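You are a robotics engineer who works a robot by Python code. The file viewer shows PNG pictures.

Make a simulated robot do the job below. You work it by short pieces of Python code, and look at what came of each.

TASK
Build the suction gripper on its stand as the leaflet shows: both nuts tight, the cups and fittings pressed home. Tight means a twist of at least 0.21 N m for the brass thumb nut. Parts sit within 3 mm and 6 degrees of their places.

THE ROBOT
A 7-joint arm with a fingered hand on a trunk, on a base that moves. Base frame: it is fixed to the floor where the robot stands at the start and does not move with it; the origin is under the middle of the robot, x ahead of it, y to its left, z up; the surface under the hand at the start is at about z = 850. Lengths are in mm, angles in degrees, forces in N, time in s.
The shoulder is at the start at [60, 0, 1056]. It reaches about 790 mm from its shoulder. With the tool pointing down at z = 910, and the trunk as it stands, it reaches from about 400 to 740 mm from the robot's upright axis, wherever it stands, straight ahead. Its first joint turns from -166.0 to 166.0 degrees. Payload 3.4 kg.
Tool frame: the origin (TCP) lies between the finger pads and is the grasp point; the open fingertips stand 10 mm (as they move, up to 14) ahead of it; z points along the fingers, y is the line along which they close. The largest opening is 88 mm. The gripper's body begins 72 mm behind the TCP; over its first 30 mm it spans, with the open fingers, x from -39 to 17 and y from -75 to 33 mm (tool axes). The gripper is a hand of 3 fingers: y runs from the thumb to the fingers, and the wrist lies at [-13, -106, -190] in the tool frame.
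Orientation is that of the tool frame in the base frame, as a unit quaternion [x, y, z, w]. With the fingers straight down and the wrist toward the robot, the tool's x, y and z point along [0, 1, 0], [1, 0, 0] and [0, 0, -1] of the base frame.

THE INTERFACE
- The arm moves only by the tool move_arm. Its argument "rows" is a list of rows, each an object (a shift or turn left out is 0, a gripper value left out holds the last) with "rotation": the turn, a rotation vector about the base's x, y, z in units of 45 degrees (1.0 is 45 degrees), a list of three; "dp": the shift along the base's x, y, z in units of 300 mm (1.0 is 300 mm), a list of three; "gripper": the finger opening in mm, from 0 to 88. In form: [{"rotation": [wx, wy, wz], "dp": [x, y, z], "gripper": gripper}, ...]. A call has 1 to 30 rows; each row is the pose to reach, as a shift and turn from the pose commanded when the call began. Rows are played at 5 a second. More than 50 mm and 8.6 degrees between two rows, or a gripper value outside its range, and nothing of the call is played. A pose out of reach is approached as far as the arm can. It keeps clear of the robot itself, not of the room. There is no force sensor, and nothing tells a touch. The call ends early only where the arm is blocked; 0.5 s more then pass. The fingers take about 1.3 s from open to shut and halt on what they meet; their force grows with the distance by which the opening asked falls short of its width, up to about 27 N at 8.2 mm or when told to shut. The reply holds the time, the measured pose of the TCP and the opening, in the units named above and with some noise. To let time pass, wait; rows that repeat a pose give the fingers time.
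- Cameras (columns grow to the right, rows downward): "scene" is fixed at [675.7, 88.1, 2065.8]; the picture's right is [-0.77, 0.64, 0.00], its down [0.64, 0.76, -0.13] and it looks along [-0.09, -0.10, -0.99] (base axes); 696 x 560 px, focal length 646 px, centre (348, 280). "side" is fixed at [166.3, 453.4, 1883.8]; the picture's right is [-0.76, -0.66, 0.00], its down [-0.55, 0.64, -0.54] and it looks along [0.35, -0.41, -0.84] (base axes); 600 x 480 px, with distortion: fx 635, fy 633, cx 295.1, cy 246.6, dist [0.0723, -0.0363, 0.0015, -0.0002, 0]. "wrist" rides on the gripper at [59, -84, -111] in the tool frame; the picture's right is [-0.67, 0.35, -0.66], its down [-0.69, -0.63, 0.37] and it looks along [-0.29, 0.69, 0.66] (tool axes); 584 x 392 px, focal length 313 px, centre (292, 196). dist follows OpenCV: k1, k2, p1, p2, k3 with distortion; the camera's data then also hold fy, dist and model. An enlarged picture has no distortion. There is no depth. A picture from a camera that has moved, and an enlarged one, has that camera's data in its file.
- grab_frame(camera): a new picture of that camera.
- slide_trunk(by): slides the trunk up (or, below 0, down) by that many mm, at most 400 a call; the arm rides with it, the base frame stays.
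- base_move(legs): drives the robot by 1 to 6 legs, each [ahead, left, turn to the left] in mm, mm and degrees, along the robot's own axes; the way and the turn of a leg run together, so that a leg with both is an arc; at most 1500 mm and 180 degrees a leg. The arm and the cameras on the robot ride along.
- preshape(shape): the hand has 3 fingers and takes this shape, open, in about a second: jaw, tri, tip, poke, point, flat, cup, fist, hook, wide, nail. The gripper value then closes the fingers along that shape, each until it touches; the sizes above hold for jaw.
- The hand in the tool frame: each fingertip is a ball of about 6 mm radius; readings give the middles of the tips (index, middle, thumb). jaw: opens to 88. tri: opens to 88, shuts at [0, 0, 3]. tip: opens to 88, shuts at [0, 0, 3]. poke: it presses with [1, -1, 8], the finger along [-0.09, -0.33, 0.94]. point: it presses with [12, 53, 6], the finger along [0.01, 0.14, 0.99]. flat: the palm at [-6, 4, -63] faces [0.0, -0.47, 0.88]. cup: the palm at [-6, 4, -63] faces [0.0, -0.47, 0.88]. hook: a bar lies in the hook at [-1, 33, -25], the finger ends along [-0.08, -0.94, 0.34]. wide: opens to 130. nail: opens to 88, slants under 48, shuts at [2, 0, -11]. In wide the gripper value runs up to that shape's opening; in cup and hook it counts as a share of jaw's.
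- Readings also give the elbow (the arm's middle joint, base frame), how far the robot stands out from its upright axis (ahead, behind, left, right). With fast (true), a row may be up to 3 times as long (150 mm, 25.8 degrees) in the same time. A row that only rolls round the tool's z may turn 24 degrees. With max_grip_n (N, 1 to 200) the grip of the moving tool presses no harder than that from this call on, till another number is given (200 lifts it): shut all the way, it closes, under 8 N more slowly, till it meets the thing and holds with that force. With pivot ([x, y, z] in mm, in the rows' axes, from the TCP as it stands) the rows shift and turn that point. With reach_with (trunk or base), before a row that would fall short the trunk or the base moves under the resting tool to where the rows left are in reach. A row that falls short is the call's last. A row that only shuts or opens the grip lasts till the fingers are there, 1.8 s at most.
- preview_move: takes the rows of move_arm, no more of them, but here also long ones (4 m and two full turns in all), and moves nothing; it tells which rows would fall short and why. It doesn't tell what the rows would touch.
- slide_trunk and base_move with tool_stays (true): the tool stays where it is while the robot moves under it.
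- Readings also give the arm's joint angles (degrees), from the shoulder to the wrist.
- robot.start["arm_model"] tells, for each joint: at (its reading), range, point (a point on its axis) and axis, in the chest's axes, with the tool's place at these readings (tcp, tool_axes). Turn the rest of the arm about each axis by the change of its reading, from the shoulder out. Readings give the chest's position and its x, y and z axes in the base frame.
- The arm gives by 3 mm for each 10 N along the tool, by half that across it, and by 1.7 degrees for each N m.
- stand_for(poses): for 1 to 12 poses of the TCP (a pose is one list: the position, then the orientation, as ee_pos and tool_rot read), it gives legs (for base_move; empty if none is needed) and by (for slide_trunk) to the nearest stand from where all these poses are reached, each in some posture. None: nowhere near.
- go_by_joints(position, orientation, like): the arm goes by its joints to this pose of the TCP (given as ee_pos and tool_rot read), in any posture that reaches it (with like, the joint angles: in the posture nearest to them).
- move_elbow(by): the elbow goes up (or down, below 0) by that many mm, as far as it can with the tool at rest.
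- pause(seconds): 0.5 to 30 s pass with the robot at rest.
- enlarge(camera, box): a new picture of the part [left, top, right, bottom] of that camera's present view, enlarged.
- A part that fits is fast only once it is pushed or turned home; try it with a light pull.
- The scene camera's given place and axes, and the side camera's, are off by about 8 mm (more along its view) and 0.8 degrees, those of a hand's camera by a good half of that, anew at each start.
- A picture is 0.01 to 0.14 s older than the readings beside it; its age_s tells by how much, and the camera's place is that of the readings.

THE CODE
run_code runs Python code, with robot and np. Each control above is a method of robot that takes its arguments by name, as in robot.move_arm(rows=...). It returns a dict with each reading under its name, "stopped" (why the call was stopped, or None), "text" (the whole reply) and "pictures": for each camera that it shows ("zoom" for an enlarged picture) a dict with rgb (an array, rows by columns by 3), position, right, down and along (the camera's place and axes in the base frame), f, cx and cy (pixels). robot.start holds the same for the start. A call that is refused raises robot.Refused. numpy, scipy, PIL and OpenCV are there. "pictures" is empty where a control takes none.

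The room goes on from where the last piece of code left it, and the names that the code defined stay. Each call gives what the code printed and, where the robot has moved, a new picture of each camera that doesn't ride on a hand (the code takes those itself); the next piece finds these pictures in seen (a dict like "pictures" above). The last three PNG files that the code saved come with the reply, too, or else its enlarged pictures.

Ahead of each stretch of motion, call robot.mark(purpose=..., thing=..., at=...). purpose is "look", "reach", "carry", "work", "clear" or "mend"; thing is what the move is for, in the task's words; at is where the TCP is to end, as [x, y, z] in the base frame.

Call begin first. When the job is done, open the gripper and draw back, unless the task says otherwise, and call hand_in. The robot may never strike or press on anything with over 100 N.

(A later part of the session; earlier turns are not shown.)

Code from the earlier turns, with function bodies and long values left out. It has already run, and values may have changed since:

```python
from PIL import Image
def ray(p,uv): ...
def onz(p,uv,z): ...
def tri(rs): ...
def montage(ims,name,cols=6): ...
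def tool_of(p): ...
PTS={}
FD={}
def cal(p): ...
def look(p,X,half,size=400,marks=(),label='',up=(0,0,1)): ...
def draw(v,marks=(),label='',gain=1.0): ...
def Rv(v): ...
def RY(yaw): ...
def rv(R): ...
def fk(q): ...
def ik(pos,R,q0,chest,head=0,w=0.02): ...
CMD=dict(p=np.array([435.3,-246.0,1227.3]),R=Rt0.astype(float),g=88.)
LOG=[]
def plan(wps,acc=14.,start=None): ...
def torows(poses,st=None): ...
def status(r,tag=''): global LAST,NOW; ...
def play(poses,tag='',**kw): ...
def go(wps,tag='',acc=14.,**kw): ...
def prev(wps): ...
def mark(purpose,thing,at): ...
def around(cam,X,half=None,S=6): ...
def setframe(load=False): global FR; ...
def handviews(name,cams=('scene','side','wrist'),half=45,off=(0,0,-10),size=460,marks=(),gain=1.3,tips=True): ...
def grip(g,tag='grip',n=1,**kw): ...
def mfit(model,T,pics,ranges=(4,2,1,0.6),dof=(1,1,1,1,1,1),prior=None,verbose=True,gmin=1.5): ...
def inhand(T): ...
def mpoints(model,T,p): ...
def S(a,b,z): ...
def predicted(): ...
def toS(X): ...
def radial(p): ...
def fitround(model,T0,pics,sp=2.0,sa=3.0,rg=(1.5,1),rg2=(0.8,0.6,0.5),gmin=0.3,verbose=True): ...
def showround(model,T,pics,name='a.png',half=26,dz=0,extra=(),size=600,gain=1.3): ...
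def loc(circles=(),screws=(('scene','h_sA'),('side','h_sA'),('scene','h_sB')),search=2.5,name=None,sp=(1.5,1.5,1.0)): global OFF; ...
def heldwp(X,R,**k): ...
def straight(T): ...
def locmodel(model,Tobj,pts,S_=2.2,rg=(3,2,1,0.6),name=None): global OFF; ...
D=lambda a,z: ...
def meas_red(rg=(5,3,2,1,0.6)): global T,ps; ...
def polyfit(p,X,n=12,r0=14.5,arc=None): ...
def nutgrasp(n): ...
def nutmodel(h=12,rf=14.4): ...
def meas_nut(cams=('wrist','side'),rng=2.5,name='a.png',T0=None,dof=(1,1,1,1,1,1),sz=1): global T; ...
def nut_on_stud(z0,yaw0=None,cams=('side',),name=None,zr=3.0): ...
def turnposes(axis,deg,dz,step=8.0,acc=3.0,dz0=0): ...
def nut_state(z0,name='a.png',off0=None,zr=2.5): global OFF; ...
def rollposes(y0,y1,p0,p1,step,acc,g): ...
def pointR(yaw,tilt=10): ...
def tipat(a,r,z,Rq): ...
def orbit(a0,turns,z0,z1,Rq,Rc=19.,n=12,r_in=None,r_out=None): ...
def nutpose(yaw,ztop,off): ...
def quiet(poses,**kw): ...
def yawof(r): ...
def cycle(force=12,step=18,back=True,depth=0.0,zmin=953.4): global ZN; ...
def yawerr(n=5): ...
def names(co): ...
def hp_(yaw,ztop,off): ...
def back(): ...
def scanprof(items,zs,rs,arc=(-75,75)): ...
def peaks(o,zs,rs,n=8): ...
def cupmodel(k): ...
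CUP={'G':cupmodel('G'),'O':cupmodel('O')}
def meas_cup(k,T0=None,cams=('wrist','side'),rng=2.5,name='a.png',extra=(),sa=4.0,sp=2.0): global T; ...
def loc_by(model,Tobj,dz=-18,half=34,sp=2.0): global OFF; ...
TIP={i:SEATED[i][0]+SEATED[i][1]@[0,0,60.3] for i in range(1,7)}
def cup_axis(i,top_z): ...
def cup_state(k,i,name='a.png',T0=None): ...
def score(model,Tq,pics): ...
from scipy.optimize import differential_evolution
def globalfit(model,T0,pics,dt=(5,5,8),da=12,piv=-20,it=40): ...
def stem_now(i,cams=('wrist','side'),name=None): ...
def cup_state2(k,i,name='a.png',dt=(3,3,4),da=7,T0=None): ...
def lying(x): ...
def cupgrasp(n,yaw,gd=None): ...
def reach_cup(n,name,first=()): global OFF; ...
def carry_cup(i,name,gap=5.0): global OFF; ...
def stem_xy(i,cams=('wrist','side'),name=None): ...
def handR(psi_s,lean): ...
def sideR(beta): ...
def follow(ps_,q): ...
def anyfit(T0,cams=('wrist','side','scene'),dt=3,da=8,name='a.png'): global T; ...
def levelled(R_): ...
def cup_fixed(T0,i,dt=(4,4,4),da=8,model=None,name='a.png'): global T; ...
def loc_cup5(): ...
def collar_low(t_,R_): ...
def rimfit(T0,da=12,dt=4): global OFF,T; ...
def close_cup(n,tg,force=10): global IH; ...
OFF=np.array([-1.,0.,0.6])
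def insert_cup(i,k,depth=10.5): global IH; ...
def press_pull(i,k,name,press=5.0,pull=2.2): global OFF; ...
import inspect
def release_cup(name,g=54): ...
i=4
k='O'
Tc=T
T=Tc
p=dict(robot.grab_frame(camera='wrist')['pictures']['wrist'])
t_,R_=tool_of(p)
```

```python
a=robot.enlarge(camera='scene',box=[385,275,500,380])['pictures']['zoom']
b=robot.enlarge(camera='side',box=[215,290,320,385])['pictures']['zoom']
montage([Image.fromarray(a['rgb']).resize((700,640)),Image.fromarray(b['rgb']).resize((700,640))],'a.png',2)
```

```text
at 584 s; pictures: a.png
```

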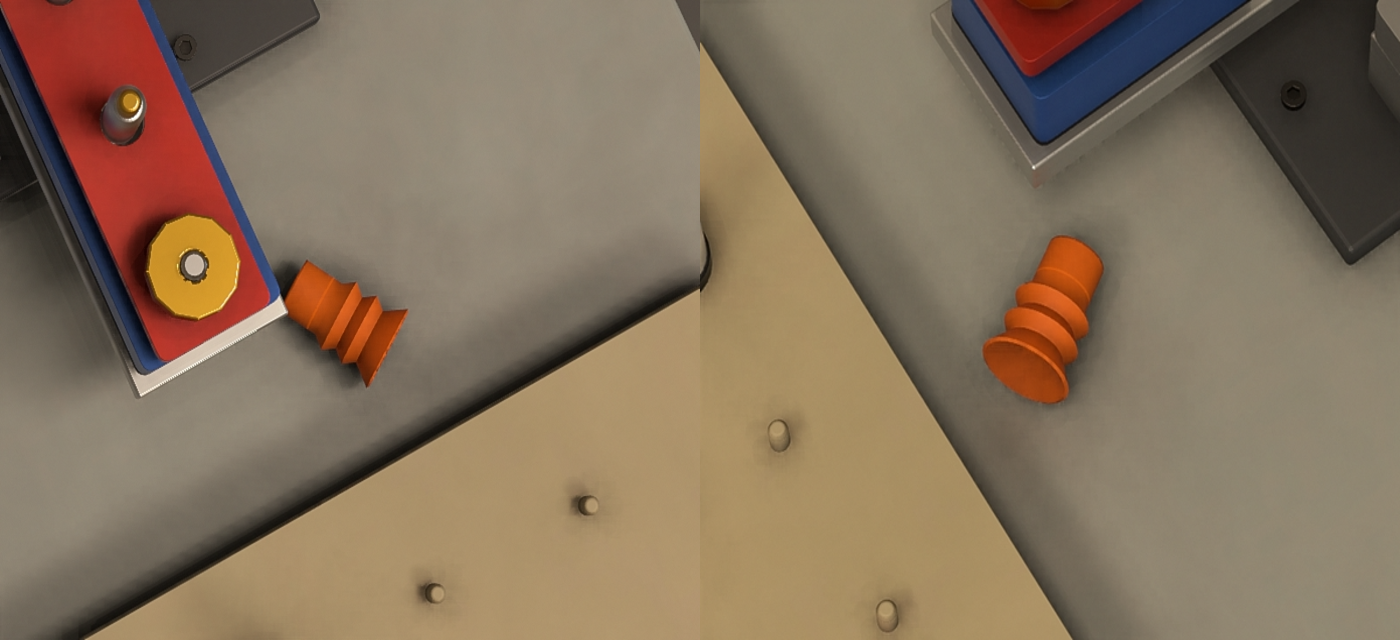

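```python
pa=dict(a); pa['cam']='scene'; pa=cal(pa); pb=dict(b); pb['cam']='side'; pb=cal(pb)
sa=np.array(a['rgb'].shape[1::-1])/np.array([700,640]); sb=np.array(b['rgb'].shape[1::-1])/np.array([700,640])
top0,e=tri([ray(pa,np.array([388,348])*sa),ray(pb,np.array([1026-700,368])*sb)]); print(top0,e,toS(top0))
bot0=onz(pa,np.array([294,285])*sa,849.3+8.9); print(bot0,toS(bot0),np.linalg.norm(top0-bot0))
def frame_z(ax):
    ax=np.array(ax,float); ax/=np.linalg.norm(ax); x=np.cross([0,0,1.],ax); x/=np.linalg.norm(x); return np.stack([x,np.cross(ax,x),ax],1)
LY=(top0,frame_z(top0-bot0))
showround(CUP['O'],LY,[pa,pb],'a.png',half=36,size=560)
```

```text
[498.29 148.73 865.45] [0.06641196337452628, 0.06641196337455149] [-58.22 209.1  865.45]
[509.46 114.   858.2 ] [-39.13 178.01 858.2 ] 37.194939872454206
at 584 s; pictures: a.png
```

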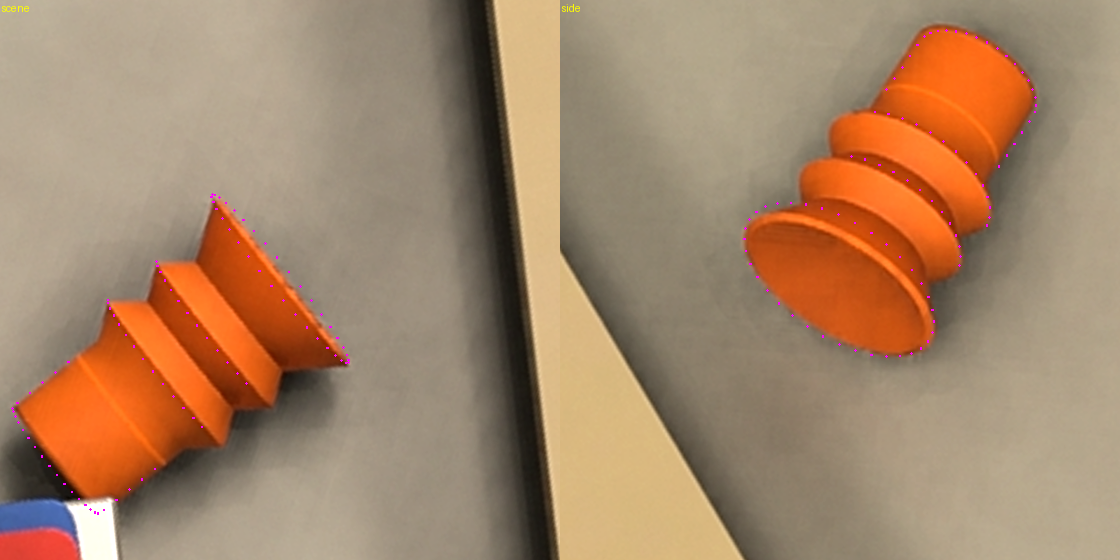

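```python
pics=[around(c,(top0+bot0)/2,half=36) for c in ('scene','side')]
LY=mfit(CUP['O'],LY,pics,ranges=(2,1.2,0.8,0.6,0.5),dof=(1,1,1,1,1,0),gmin=0.3)
ax=LY[1][:,2]; print('top',LY[0],toS(LY[0]),'axis',ax,'azim',np.degrees(np.arctan2(ax[1],ax[0])),'elev',np.degrees(np.arcsin(ax[2])),'bottom',LY[0]-37.2*ax,toS(LY[0]-37.2*ax))
showround(CUP['O'],LY,pics,'a.png',half=36,size=560)
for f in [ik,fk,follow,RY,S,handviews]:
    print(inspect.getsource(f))
print({k_:np.round(v,1).tolist() for k_,v in PTS.items()})
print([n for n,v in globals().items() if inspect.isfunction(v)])
```

```text
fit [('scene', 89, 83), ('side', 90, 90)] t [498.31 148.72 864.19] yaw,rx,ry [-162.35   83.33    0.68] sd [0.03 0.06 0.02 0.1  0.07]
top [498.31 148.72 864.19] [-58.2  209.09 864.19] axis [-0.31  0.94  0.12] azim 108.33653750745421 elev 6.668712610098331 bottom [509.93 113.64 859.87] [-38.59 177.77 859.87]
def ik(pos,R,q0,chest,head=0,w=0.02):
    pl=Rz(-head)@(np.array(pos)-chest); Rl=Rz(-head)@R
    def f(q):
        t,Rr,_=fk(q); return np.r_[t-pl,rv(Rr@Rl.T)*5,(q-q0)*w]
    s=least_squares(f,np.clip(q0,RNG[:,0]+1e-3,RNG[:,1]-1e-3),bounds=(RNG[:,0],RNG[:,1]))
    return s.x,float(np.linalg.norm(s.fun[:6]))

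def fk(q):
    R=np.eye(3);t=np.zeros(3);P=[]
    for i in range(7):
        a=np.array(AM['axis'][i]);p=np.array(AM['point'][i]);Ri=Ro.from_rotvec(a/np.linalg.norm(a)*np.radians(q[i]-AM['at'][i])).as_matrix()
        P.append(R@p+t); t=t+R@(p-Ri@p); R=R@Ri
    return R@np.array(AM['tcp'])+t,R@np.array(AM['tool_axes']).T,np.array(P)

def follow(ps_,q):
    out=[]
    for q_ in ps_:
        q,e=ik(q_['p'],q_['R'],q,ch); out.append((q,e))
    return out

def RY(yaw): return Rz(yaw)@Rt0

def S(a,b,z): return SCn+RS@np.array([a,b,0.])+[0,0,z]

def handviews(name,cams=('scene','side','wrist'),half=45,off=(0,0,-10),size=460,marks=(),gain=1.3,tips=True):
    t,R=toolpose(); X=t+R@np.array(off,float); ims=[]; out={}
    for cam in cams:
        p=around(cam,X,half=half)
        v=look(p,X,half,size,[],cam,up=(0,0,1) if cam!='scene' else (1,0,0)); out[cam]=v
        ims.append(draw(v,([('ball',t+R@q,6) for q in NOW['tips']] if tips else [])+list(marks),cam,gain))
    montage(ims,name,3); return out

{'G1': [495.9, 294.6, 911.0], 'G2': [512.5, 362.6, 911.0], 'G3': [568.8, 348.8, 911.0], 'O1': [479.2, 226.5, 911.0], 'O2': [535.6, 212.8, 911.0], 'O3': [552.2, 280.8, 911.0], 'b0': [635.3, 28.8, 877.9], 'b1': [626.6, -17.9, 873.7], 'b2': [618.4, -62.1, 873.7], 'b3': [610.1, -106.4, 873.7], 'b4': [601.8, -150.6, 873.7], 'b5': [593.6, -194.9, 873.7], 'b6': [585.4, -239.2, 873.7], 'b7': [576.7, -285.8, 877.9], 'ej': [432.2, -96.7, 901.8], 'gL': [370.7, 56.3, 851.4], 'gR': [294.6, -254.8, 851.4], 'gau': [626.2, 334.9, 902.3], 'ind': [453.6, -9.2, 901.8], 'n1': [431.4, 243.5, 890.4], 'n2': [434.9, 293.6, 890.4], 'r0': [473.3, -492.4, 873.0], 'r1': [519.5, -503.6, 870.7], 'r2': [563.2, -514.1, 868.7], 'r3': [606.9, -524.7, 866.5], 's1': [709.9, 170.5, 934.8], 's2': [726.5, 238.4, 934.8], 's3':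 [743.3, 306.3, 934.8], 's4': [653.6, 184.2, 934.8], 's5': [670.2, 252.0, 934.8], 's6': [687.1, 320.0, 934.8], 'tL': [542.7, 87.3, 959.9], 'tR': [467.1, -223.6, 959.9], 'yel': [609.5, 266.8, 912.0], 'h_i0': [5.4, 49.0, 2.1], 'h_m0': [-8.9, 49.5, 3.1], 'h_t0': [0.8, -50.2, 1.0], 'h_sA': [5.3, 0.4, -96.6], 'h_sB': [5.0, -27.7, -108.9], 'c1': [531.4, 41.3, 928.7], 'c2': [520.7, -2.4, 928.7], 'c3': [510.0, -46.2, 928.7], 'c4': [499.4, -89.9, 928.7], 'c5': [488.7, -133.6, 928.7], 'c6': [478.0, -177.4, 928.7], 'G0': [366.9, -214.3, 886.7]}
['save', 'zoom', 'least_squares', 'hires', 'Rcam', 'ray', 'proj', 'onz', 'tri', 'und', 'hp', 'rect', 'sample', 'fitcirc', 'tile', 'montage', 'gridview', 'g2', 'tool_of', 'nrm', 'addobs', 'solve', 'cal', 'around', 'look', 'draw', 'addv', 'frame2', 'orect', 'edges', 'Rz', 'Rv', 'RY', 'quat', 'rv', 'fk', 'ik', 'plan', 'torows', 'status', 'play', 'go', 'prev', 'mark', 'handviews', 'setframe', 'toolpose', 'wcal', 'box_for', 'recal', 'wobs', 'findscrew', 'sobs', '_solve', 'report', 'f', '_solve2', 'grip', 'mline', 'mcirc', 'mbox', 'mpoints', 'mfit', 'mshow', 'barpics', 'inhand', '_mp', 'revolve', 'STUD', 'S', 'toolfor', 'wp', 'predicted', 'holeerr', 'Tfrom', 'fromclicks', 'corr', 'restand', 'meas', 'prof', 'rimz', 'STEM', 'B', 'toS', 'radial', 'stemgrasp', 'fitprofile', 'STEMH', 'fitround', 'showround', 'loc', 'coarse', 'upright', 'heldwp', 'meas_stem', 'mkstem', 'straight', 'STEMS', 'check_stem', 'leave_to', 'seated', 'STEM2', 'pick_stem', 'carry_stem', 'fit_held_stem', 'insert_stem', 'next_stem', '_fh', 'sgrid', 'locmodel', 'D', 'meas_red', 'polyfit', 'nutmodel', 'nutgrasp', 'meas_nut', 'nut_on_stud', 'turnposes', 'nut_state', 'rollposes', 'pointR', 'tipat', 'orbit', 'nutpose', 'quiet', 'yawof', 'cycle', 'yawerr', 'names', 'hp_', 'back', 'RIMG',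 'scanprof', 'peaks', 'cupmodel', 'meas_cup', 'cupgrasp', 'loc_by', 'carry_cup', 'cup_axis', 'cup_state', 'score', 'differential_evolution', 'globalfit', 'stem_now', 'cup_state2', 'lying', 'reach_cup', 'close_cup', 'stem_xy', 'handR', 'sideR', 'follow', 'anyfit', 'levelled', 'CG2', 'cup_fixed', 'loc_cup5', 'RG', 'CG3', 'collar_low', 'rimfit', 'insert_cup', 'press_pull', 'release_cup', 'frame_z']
at 587 s; pictures: a.png
```

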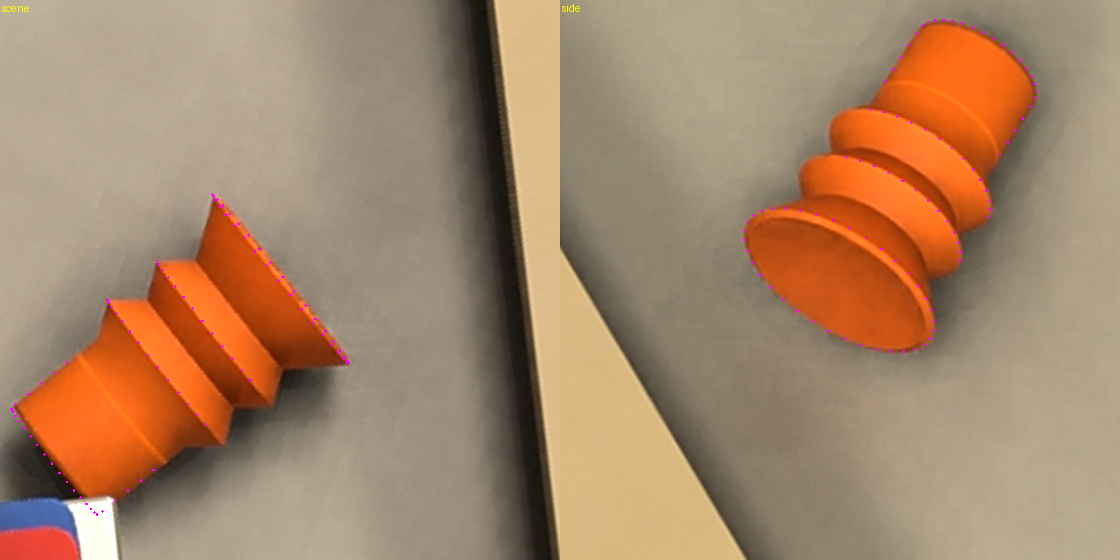

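```python
LYP=LY
ps=dict(robot.grab_frame(camera='scene')['pictures']['scene']); ps['cam']='scene'; ps=cal(ps)
for uv in [(515,321),(571,431),(335,407)]: X=onz(ps,uv,874.); print('tray corner',X,toS(X))
for uv in [(699,290),(85,637)]: X=onz(pa,np.array(uv)*sa,874.); print('edge',X,toS(X))
u_=LYP[1][:,2]; PSI=np.degrees(np.arctan2(u_[1],u_[0]))-90
RPK=RY(PSI)@Rv([0,-22,0]); print(RPK)
PC=LYP[0]-12*u_; TPK=PC-3*RPK[:,2]; print(TPK,toS(TPK))
ch=np.array(LAST['chest position']); q0=np.array(LAST['joint angles'])
qpk,e=ik(TPK,RPK,q0,ch); print('pick',qpk,e,'shoulder',ch+fk(qpk)[2][1])
a_in=RPK.T@u_; ang=np.degrees(np.arctan2(a_in[0],-a_in[2])); print('axis in hand',a_in,ang)
for P in [(445,275),(440,300),(450,255),(470,262)]:
    for psi in (-10,5,18,35):
        R_=RY(psi)@Rv([0,ang,0]); X=np.array([P[0],P[1],874+25.2])-3*R_[:,2]; q=qpk
        for s_ in np.linspace(0,1,6)[1:]:
            q,e=ik(TPK+(X-TPK)*s_+[0,0,60*np.sin(np.pi*s_)],Rv(rv(R_@RPK.T)*s_)@RPK,q,ch)
        J=ch+fk(q)[2]; print(P,psi,np.round(q),round(e,1),'elbow',np.round(J[3]),'wrist',np.round(J[5]),np.round(toS(J[5])[:2]),np.round((R_@a_in)[2],3))
```

```text
tray corner [395.4  209.72 874.  ] [-172.65  243.93  874.  ]
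tray corner [450.53 419.16 874.  ] [-168.78  460.47  874.  ]
tray corner [745.25 117.05 874.  ] [189.19 236.92 874.  ]
edge [407.62 203.16 874.  ] [-159.22  240.46  874.  ]
edge [633.6  147.06 874.  ] [ 73.62 239.58 874.  ]
[[-0.29  0.95  0.12]
 [ 0.88  0.31 -0.36]
 [-0.37  0.   -0.93]]
[501.71 138.47 865.58] [-52.47 199.94 865.58]
pick [ 52.53 -39.67  70.89 139.6   44.58  20.98 -36.64] 0.02094473605136744 shoulder [164.    39.99 956.2 ]
axis in hand [ 0.88  0.   -0.48] 61.33128738990167
(445, 275) -10 [ 46. -24.  69. 147. 131.  39. -54.] 57.5 elbow [ 122.  131. 1199.] wrist [ 368.  140. 1007.] [-182.  170.] 1.0
(445, 275) 5 [ 23.  -4.  36. 147. 115.  46. -70.] 28.6 elbow [ 180.   55. 1218.] wrist [388.  94. 989.] [-152.  130.] 1.0
(445, 275) 18 [ 34.  -1.  42. 146. 103.  54. -71.] 0.0 elbow [ 196.   46. 1217.] wrist [398.  76. 981.] [-138.  114.] 1.0
(445, 275) 35 [ 38.  14.  46. 132.  78.  57. -66.] 0.0 elbow [ 249.    5. 1202.] wrist [459.  71. 981.] [-78. 124.] 1.0
(440, 300) -10 [ 49. -44.  78. 147. 135.  45. -37.] 50.1 elbow [  74.  195. 1148.] wrist [ 350.  172. 1004.] [-208.  196.] 1.0
(440, 300) 5 [ 22.  -5.  43. 147. 123.  42. -72.] 26.4 elbow [ 177.   60. 1218.] wrist [380. 122. 989.] [-167.  155.] 1.0
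(440, 300) 18 [ 31.  -0.  46. 146. 109.  51. -72.] 0.0 elbow [ 195.   50. 1217.] wrist [393. 101. 981.] [-149.  137.] 1.0
(440, 300) 35 [ 35.  15.  48. 133.  82.  53. -66.] 0.0 elbow [ 251.    9. 1202.] wrist [454.  96. 981.] [-89. 147.] 1.0
(450, 255) -10 [ 17. -10.  34. 147. 127.  33. -66.] 59.9 elbow [ 154.   63. 1218.] wrist [ 380.  111. 1007.] [-164.  145.] 1.0
(450, 255) 5 [ 25.  -4.  33. 147. 109.  49. -69.] 27.5 elbow [ 182.   52. 1218.] wrist [393.  71. 988.] [-142.  109.] 1.0
(450, 255) 18 [ 36.   0.  40. 145.  98.  57. -71.] 0.0 elbow [ 199.   42. 1216.] wrist [403.  56. 981.] [-128.   96.] 1.0
(450, 255) 35 [ 40.  15.  44. 131.  75.  59. -65.] 0.0 elbow [ 249.   -1. 1201.] wrist [464.  51. 981.] [-68. 106.] 1.0
(470, 262) -10 [ 27.  -8.  45. 147. 135.  35. -73.] 41.9 elbow [ 165.   67. 1217.] wrist [381. 116. 997.] [-165.  149.] 1.0
(470, 262) 5 [ 31.  -3.  41. 147. 115.  48. -72.] 10.4 elbow [ 187.   52. 1218.] wrist [392.  78. 983.] [-145.  116.] 1.0
(470, 262) 18 [ 38.   5.  43. 141.  97.  53. -70.] 0.0 elbow [ 218.   28. 1213.] wrist [423.  63. 981.] [-110.  108.] 1.0
(470, 262) 35 [ 41.  20.  47. 127.  72.  55. -63.] 0.0 elbow [ 266.  -15. 1192.] wrist [484.  58. 981.] [-51. 117.] 1.0
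at 589 s; pictures: none, as the robot has not moved
```

```python
def hspheres(g):
    yt=max(g,8)/2+6
    L=[((7,yt,3),6,'it'),((7,yt+5,-10),7,'iD'),((7.5,yt+7,-27),7.5,'iP'),((7,(yt+27)/2,-44),8,'i2'),((7,20,-60),10,'iM'),
       ((-7.5,yt,3),6,'mt'),((-7.5,yt+10,-9),7,'mD'),((-7,yt+18,-26),7.5,'mP'),((-7,(yt+40)/2,-44),8,'m2'),((-7,22,-60),10,'mM'),
       ((0,-yt,3),6,'tt'),((0,-yt-7,-13),7.5,'tI'),((1,-yt-11,-28),9,'t2'),((2,-yt-15,-43),10.5,'tM'),((0,-42,-62),15,'t3'),
       ((-2,5,-78),22,'p1'),((-4,-30,-85),25,'p2'),((-12,-46,-111),35,'col'),((-12,-76,-150),42,'link'),((-13,-106,-190),50,'wr'),((59,-84,-111),20,'cam')]
    return np.array([x[0] for x in L],float),np.array([x[1] for x in L],float),[x[2] for x in L]
def sbox(Q,lo,hi):
    lo=np.array(lo,float);hi=np.array(hi,float); d=np.abs(Q-(lo+hi)/2)-(hi-lo)/2
    return np.linalg.norm(np.maximum(d,0),axis=-1)+np.minimum(d.max(-1),0)
def scyl(W,c,r,z0,z1):
    d=np.stack([np.linalg.norm(W[:,:2]-np.array(c)[:2],axis=1)-r,np.abs(W[:,2]-(z0+z1)/2)-(z1-z0)/2],-1)
    return np.linalg.norm(np.maximum(d,0),axis=-1)+np.minimum(d.max(-1),0)
ONBAR={5:13.9,6:18.9}; INTRAY={'G2':19,'G3':19,'O3':14,'yel':14,'gau':19,'sil':11}; EXTRA={}
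PTS['sil']=np.array([592,197,905.])
def clearance(poses,skip=(),extra_s=(),top=4):
    best={}
    for n_,q in enumerate(poses):
        C,r,N=hspheres(q.get('gw',q['g']))
        if extra_s: C=np.r_[C,[x[0] for x in extra_s]]; r=np.r_[r,[x[1] for x in extra_s]]; N=N+['held']*len(extra_s)
        W=q['p']+OFF+C@q['R'].T; Q=np.array([toS(w) for w in W])
        D={'table':W[:,2]-850.3,'bar':sbox(Q,(-27.5,-185,912),(27.5,185,953)),'block':sbox(Q,(-84,-78,850),(-44,78,901.8)),'tray':sbox(Q,(-173,239.5,850),(190,462,874)),'stand':sbox(Q,(-100,-100,850),(45,100,862))}
        for n in ('tL','tR'): D[n]=scyl(W,PTS[n],17,950,961)
        for i_ in range(1,7):
            D['stem%d'%i_]=scyl(W,TIP[i_],6,950,989.2)
            if i_ in ONBAR: D['cup%d'%i_]=np.minimum(scyl(W,TIP[i_],ONBAR[i_],995,1015.8),scyl(W,TIP[i_],9,978,1000))
        for n,rr in INTRAY.items(): D[n]=scyl(W,PTS[n],rr,874,PTS[n][2])
        for n,(c,rr,z0,z1) in EXTRA.items(): D[n]=scyl(W,c,rr,z0,z1)
        for n,d in D.items():
            if n in skip: continue
            j=int(np.argmin(d-r)); v=(d-r)[j]
            if n not in best or v<best[n][0]: best[n]=(round(float(v),1),N[j],n_)
    print('clear:',sorted([(v,n) for n,v in best.items()])[:top])
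def dense(ps_,n=4):
    out=[];p0=CMD
    for q in ps_:
        for s_ in np.arange(1,n+1)/n: out.append(dict(p=p0['p']+(q['p']-p0['p'])*s_,R=Rv(rv(q['R']@p0['R'].T)*s_)@p0['R'],g=p0['g']+(q['g']-p0['g'])*s_))
        p0=q
    return out
OFF=np.array([-2.,0.5,0.5]); zt=RPK[:,2]
wps=[dict(p=CMD['p']+[0,22,18],R=CMD['R'],g=14,v=30,r=14),dict(p=np.array([503,100,1026.]),R=Rv(rv(RPK@CMD['R'].T)*0.55)@CMD['R'],g=38,v=44,r=45),dict(p=TPK-90*zt-OFF,R=RPK,g=38,v=38,r=30),dict(p=TPK-24*zt-OFF,R=RPK,g=38,v=20)]
prev(wps); clearance(dense(plan(wps+[dict(p=TPK-OFF,R=RPK,g=38,v=8)])),top=7)
print([ (np.round(q).tolist(),round(e,1)) for q,e in follow(plan(wps),q0)][::2])
```

```text
14 rows; every row is in reach
clear: [((3.9, 'it', 67), 'table'), ((6.6, 'iD', 63), 'tray'), ((14.1, 'tt', 0), 'stem4'), ((20.3, 'tI', 0), 'cup5'), ((27.0, 'it', 4), 'stem3'), ((29.9, 'mt', 50), 'bar'), ((30.2, 'it', 14), 'stem2')]
[([23.0, -11.0, -12.0, 111.0, 34.0, 61.0, -67.0], 0.0), ([22.0, -17.0, -6.0, 114.0, 30.0, 58.0, -58.0], 0.0), ([22.0, -26.0, 10.0, 120.0, 23.0, 50.0, -42.0], 0.0), ([24.0, -30.0, 28.0, 123.0, 17.0, 45.0, -26.0], 0.0), ([31.0, -33.0, 48.0, 128.0, 12.0, 37.0, -12.0], 0.0), ([36.0, -34.0, 57.0, 132.0, 11.0, 31.0, -8.0], 0.0), ([40.0, -31.0, 61.0, 136.0, 11.0, 23.0, -7.0], 0.0)]
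at 591 s; pictures: scene, side
```

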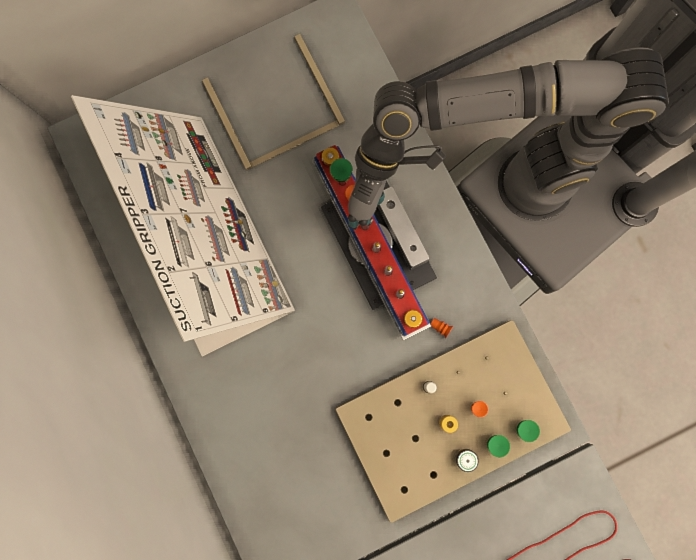

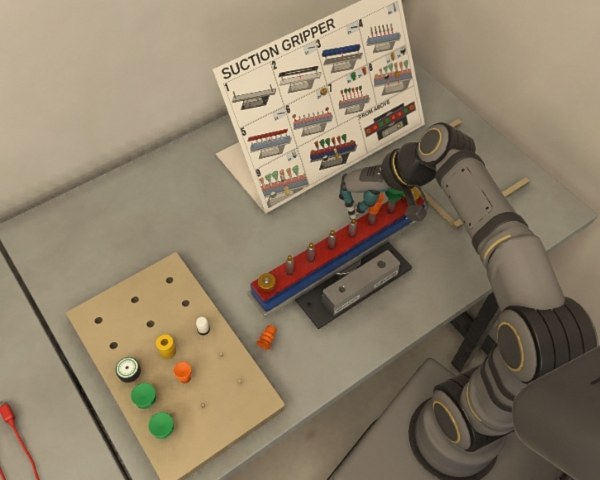

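```python
mark('mend','orange cup (fell on the table)',TPK)
r=go(wps,'to lying cup')
setframe(); FD[FR][:3]=OFF
pics=[around(c,LYP[0]-18*u_,half=36) for c in ('wrist','side','scene')]
showround(CUP['O'],LYP,pics,'a.png',half=45,size=520)
```

```text
to lying cup t 594.0 stop None | tool [496.85 144.53 887.31] ee-tool [ 1.55  0.67 -1.31] tool-cmd [-4.03 -1.97 -0.02] [0.23 0.11 0.25] | w 37.1 [[6.8, 25.5, 2.6], [-6.6, 25.4, 3.0], [-0.6, -24.8, 1.8]] | q [33.4, -25.9, 56.7, 138.0, -3.3, 20.7, 4.2] chest [104.8, 39.7, 957.1]
    ["joints allow a turn about the tool's z of: [0.0, -210.0]"]
at 594 s; pictures: scene, side, a.png
```

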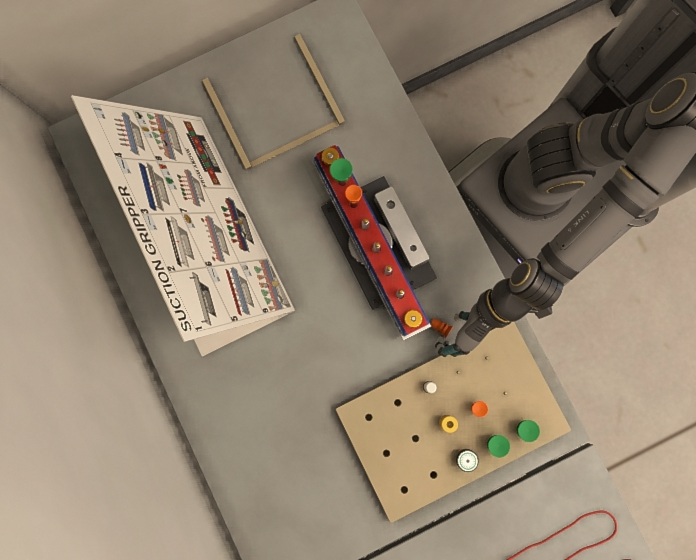

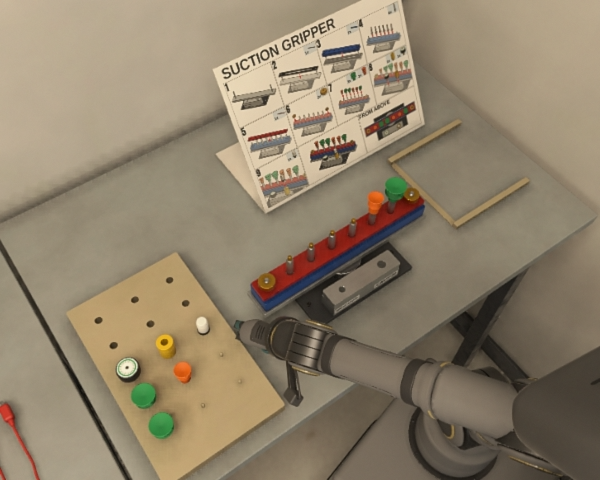

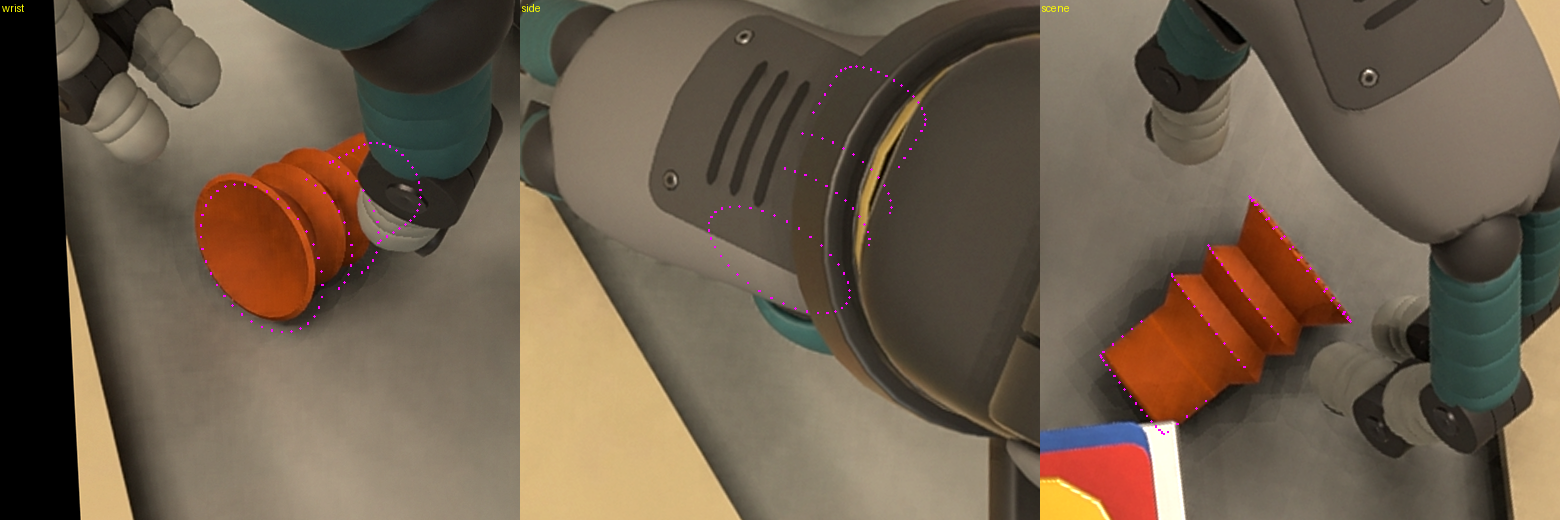

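```python
loc([],screws=(('scene','h_sA'),('side','h_sA'),('side','h_sB')),search=3.5,sp=(2.5,2.5,2.5),name='b.png')
pz=around('wrist',LYP[0]-18*u_,half=36)
Tq=globalfit(CUP['O'],LYP,[pz],dt=(2.5,2.5,2.5),da=0.01,it=25)
Tq=mfit(CUP['O'],Tq,[pz],ranges=(1,0.6),dof=(1,1,1,0,0,0),prior=lambda t,R:(t-LYP[0])/1.0,gmin=0.3); print('cup seen by wrist - cup',Tq[0]-LYP[0])
showround(CUP['O'],Tq,[pz],'a.png',half=45,size=520)
```

```text
loc off [-4.31  0.31 -0.25] n 1 res [0.04] sd [0.84 0.73 2.28]
  fit [('wrist', 80, 74)] t [498.12 148.65 864.62] yaw,rx,ry [-162.36   83.34    0.69] sd [0.11 0.13 0.15]
cup seen by wrist - cup [-0.19 -0.06  0.43]
at 594 s; pictures: b.png, a.png
```

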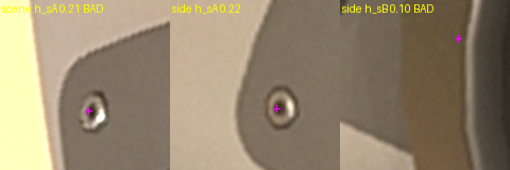

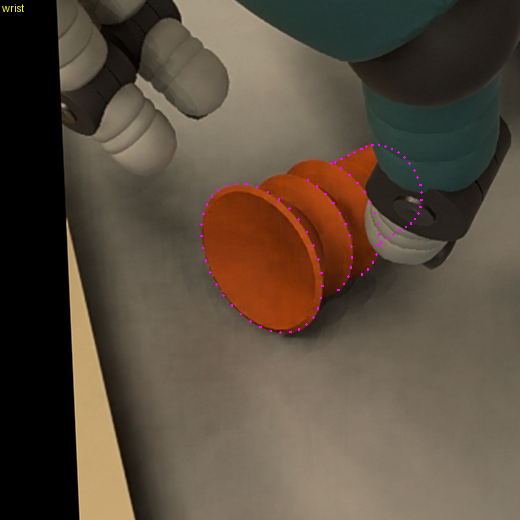

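```python
OFF=np.array([-4.1,0.4,-0.55])
r=go([dict(p=TPK-OFF+[0,0,0.3],R=RPK,g=38,v=8)],'down')
loc([],screws=(('scene','h_sA'),('side','h_sA')),search=2,sp=(1,1,1))
pz=around('wrist',LYP[0]-18*u_,half=36)
Tq=globalfit(CUP['O'],LYP,[pz],dt=(2.5,2.5,2.5),da=0.01,it=25)
Tq=mfit(CUP['O'],Tq,[pz],ranges=(1,0.6),dof=(1,1,1,0,0,0),prior=lambda t,R:(t-LYP[0])/1.0,gmin=0.3); ih=inhand(Tq); mid=ih[0]-12*ih[1][:,2]; print('cup seen by wrist - cup',Tq[0]-LYP[0],'mid in hand',mid)
showround(CUP['O'],Tq,[pz],'b.png',half=45,size=520)
if np.linalg.norm(mid-[0,0,3])<1.8:
    r=grip(0,'close',max_grip_n=7)
    handviews('a.png',half=45,off=(0,0,0))
```

```text
down t 595.2 stop None | tool [503.42 137.65 866.76] ee-tool [ 1.68 -0.25 -1.46] tool-cmd [-2.39 -0.42  0.33] [0.28 0.26 0.32] | w 37.1 [[6.8, 25.5, 2.6], [-6.6, 25.4, 3.0], [-0.6, -24.8, 1.8]] | q [40.4, -23.5, 62.6, 139.3, -5.7, 15.7, 6.1] chest [104.9, 39.7, 957.1]
    ["joints allow a turn about the tool's z of: [0.0, -210.0]"]
loc off [-2.64  0.66  0.03] n 2 res [0.11, 0.13] sd [0.22 0.22 0.58]
  fit [('wrist', 85, 76)] t [497.81 148.58 864.18] yaw,rx,ry [-162.35   83.34    0.69] sd [0.11 0.1  0.14]
cup seen by wrist - cup [-0.5  -0.14 -0.01] mid in hand [ 0.54 -1.98  3.73]
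at 595 s; pictures: scene, side, b.png
```

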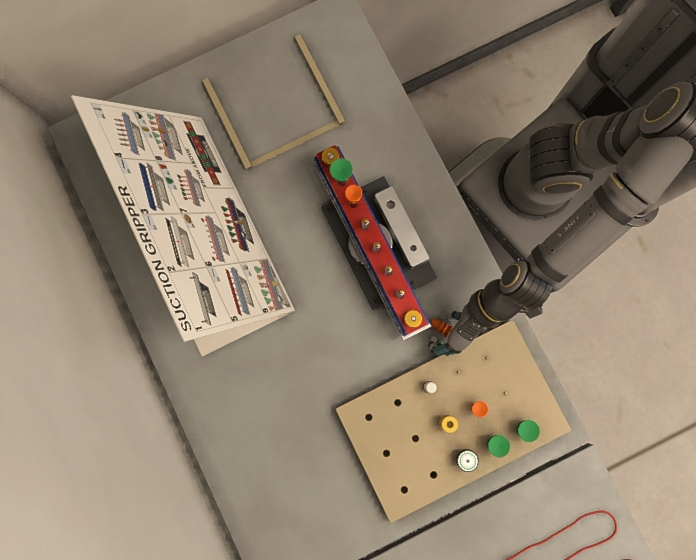

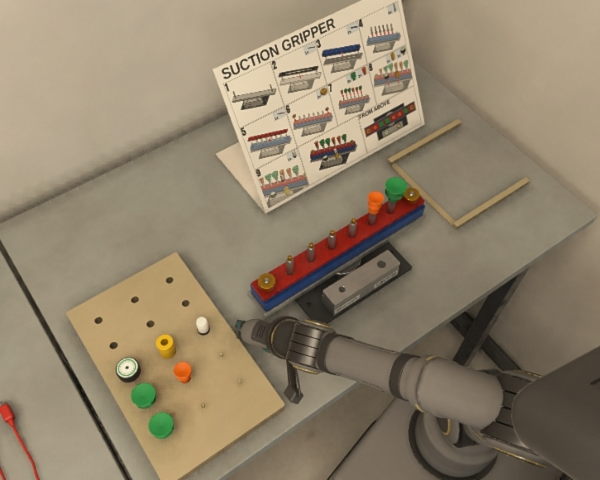

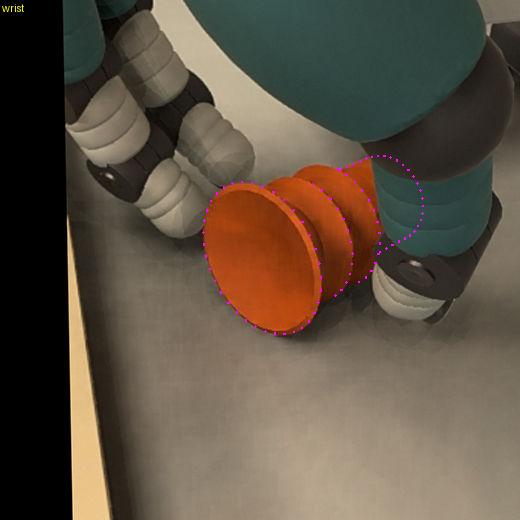

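```python
pp=CMD['p']+RPK@np.array([0,-1.5,0.9])
r=play([dict(p=pp,R=RPK,g=38),dict(p=pp,R=RPK,g=0.)],'close',max_grip_n=7)
def fit_any(k,T0,cams=('wrist','side'),dt=3,da=8,name='a.png',piv=-12,model=None,half=36,extra=()):
    global T
    model=model or CUP[k]; pics=[around(c,T0[0]+T0[1]@[0,0,-18],half=half) for c in cams]
    def mk(x):
        R_=T0[1]@Rv([x[3],x[4],0]); return T0[0]+T0[1]@[0,0,piv]+x[:3]-R_@[0,0,piv],R_
    s_=differential_evolution(lambda x:-score(model,mk(x),pics),[(-dt,dt)]*3+[(-da,da)]*2,seed=1,popsize=14,maxiter=40,tol=1e-4,polish=False)
    T=fitround(model,mk(s_.x),pics,sp=1,sa=2,rg=(0.8,),rg2=(0.7,0.5))
    if name:
        ims=[]
        for p in pics:
            v=look(p,T[0]+T[1]@[0,0,-18],half+4,520); P,_=mpoints(model,T,p); ims.append(draw(v,[('pts',T[0]+P@T[1].T)]+list(extra),p['cam'],1.3))
        montage(ims,name)
    ih=inhand(T); print('in hand: mid',ih[0]+ih[1]@[0,0,piv],'axis',ih[1][:,2],'| bottom',T[0]+T[1]@[0,0,-37.2],'tilt',np.degrees(T[1][:2,2]))
loc([],screws=(('scene','h_sA'),('side','h_sA')),search=2,sp=(1,1,1))
fit_any('O',LYP,cams=('wrist','scene')); IH=inhand(T)
```

```text
close t 596.8 stop None | tool [501.35 137.14 865.52] ee-tool [2.75 0.06 0.18] tool-cmd [-3.14 -0.14 -0.08] [0.23 0.26 0.36] | w 19.1 [[6.6, 14.2, 2.3], [-6.6, 14.1, 3.0], [0.0, -17.8, 2.3]] | q [40.1, -23.7, 62.4, 139.7, -5.6, 15.5, 6.1] chest [104.8, 39.6, 957.1]
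    ["joints allow a turn about the tool's z of: [0.0, -220.0]"]
loc off [-2.51  0.85  0.12] n 2 res [0.09, 0.07] sd [0.22 0.22 0.58]
  fit [('wrist', 80, 66), ('scene', 88, 75)] t [496.47 148.1  864.35] yaw,rx,ry [-162.1    82.29    3.05] sd [0.03 0.04 0.02 0.1  0.08]
in hand: mid [ 0.47 -1.54  3.02] axis [ 0.87 -0.04 -0.49] | bottom [509.67 113.67 859.36] tilt [-20.33  53.02]
at 597 s; pictures: scene, side, a.png
```

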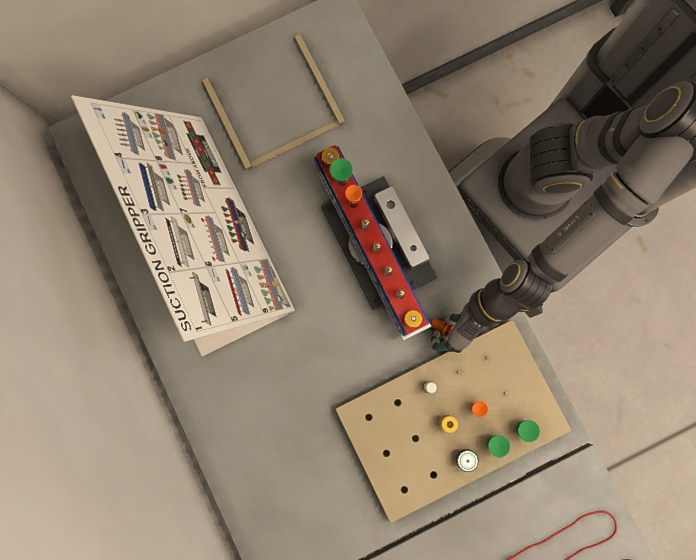

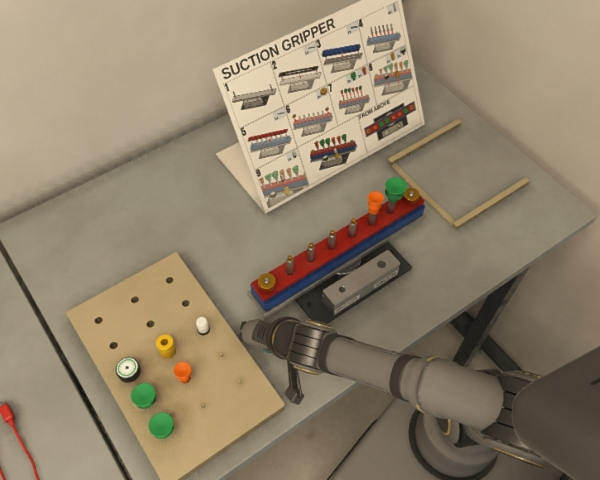

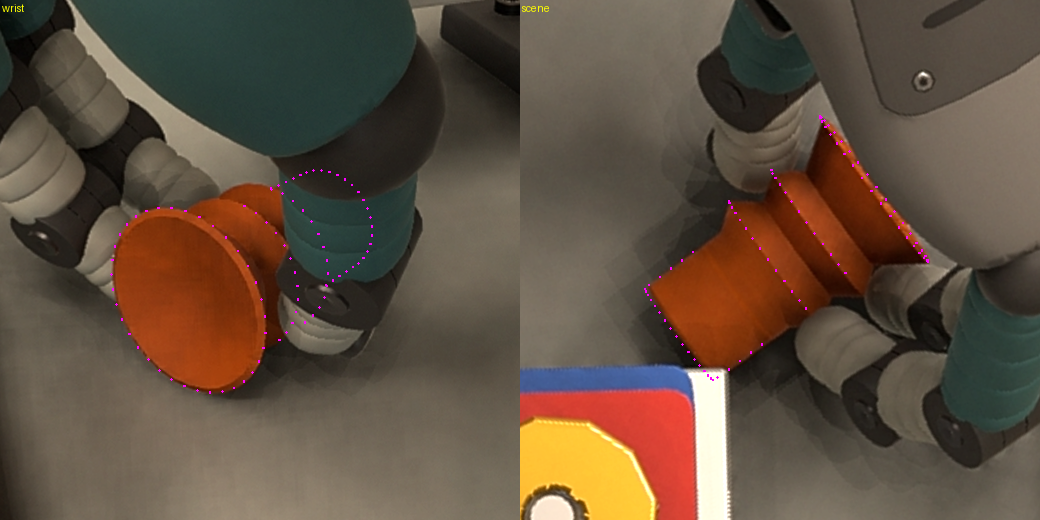

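```python
OFF=np.array([-2.6,0.6,0.3])
a_in=IH[1][:,2]; ang=np.degrees(np.arctan2(a_in[0],-a_in[2]))
RSD=levelled(RY(24)@Rv([0,ang,0])); XSD=np.array([456,272,874+37.2])
R0_=CMD['R'].copy(); part=lambda s_:Rv(rv(RSD@R0_.T)*s_)@R0_
w4=heldwp(XSD+[0,0,6],RSD,g=0,v=12); w3=heldwp(XSD+[0,0,20],RSD,g=0,v=36,r=10)
wps=[dict(p=CMD['p']-52*zt,R=R0_,g=0,v=22,r=18),dict(p=np.array([474,232,940.]),R=part(0.3),g=0,v=36,r=40),w3,w4]
prev(wps); ps_=plan(wps)
held=[(IH[0]+IH[1]@[0,0,z_],r_) for z_,r_ in ((-5,13),(-18,12),(-30,9))]
clearance([dict(q,gw=20) for q in dense(ps_)][6:],extra_s=held,top=7)
print([ (np.round(q).tolist(),round(e,1)) for q,e in follow(ps_,np.array(LAST['joint angles']))][::2])
```

```text
19 rows; every row is in reach
clear: [((4.2, 'held', 69), 'tray'), ((21.4, 'held', 4), 'bar'), ((21.7, 'held', 0), 'table'), ((34.2, 'mP', 69), 'O3'), ((41.4, 'link', 69), 'tL'), ((46.2, 'wr', 69), 'stem1'), ((50.8, 'wr', 69), 'block')]
[([39.0, -25.0, 62.0, 138.0, -5.0, 18.0, 6.0], 0.0), ([31.0, -27.0, 55.0, 134.0, -2.0, 26.0, 3.0], 0.0), ([23.0, -25.0, 47.0, 131.0, 6.0, 31.0, -0.0], 0.0), ([15.0, -22.0, 39.0, 129.0, 18.0, 34.0, -4.0], 0.0), ([8.0, -19.0, 30.0, 130.0, 32.0, 34.0, -15.0], 0.0), ([4.0, -15.0, 21.0, 132.0, 50.0, 36.0, -29.0], 0.0), ([3.0, -11.0, 15.0, 134.0, 66.0, 41.0, -42.0], 0.0), ([3.0, -5.0, 12.0, 135.0, 79.0, 49.0, -53.0], 0.0), ([4.0, 1.0, 11.0, 136.0, 88.0, 56.0, -59.0], 0.0), ([4.0, 4.0, 11.0, 137.0, 90.0, 56.0, -63.0], 0.0)]
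at 597 s; pictures: scene, side
```

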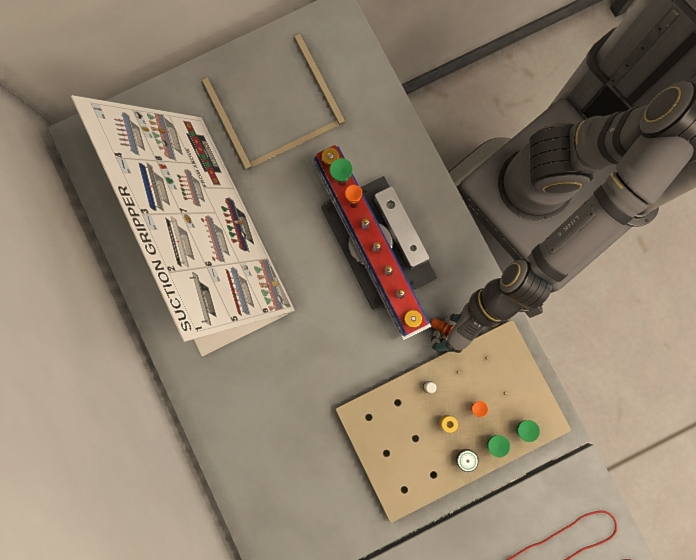

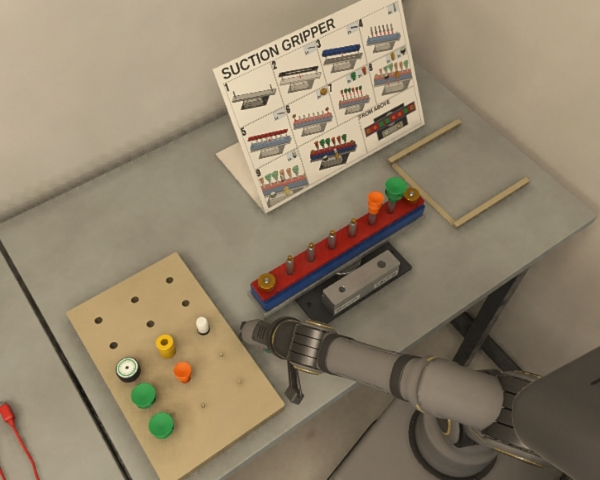

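```python
mark('mend','orange cup (stand it upright on the tray)',w4['p']+OFF-[0,0,6])
r=go(wps,'upright')
setframe(); FD[FR][:3]=OFF
Tp=predicted(); Tp=(Tp[0],straight(Tp)); 
pics=[around(c,Tp[0]+[0,0,-18],half=36) for c in ('side','scene')]
T1=globalfit(CUP['O'],Tp,pics,dt=(5,5,5),da=10,piv=-12,it=50); T=fitround(CUP['O'],T1,pics,sp=1,sa=2,rg=(0.8,),rg2=(0.7,0.5))
print('pred',Tp[0],'meas',T[0],'tilt',np.degrees(T[1][:2,2]),'bottom',T[0]+T[1]@[0,0,-37.2])
showround(CUP['O'],T,pics+[around('wrist',Tp[0]+[0,0,-18],half=36)],'a.png',half=40,dz=-18,size=500)
```

```text
upright t 601.1 stop None | tool [459.5  269.14 906.25] ee-tool [ 0.2  -1.64 -0.95] tool-cmd [-1.7  -0.28  0.34] [ 0.74 -0.22  0.16] | w 17.8 [[7.1, 12.9, 2.9], [-6.6, 14.1, 3.0], [0.4, -17.9, 3.1]] | q [-4.3, 4.5, 1.7, 137.5, 91.4, 58.0, -64.5] chest [105.1, 39.5, 957.1]
    ["joints allow a turn about the tool's z of: [200.0, -210.0]"]
  fit [('side', 87, 84), ('scene', 79, 66)] t [455.56 272.08 917.16] yaw,rx,ry [-156.13   -4.17   -0.13] sd [0.02 0.02 0.06 0.07 0.07]
pred [455.95 271.85 917.21] meas [455.56 272.08 917.16] tilt [ 1.8  -3.76] bottom [454.39 274.52 880.06]
at 601 s; pictures: scene, side, a.png
```

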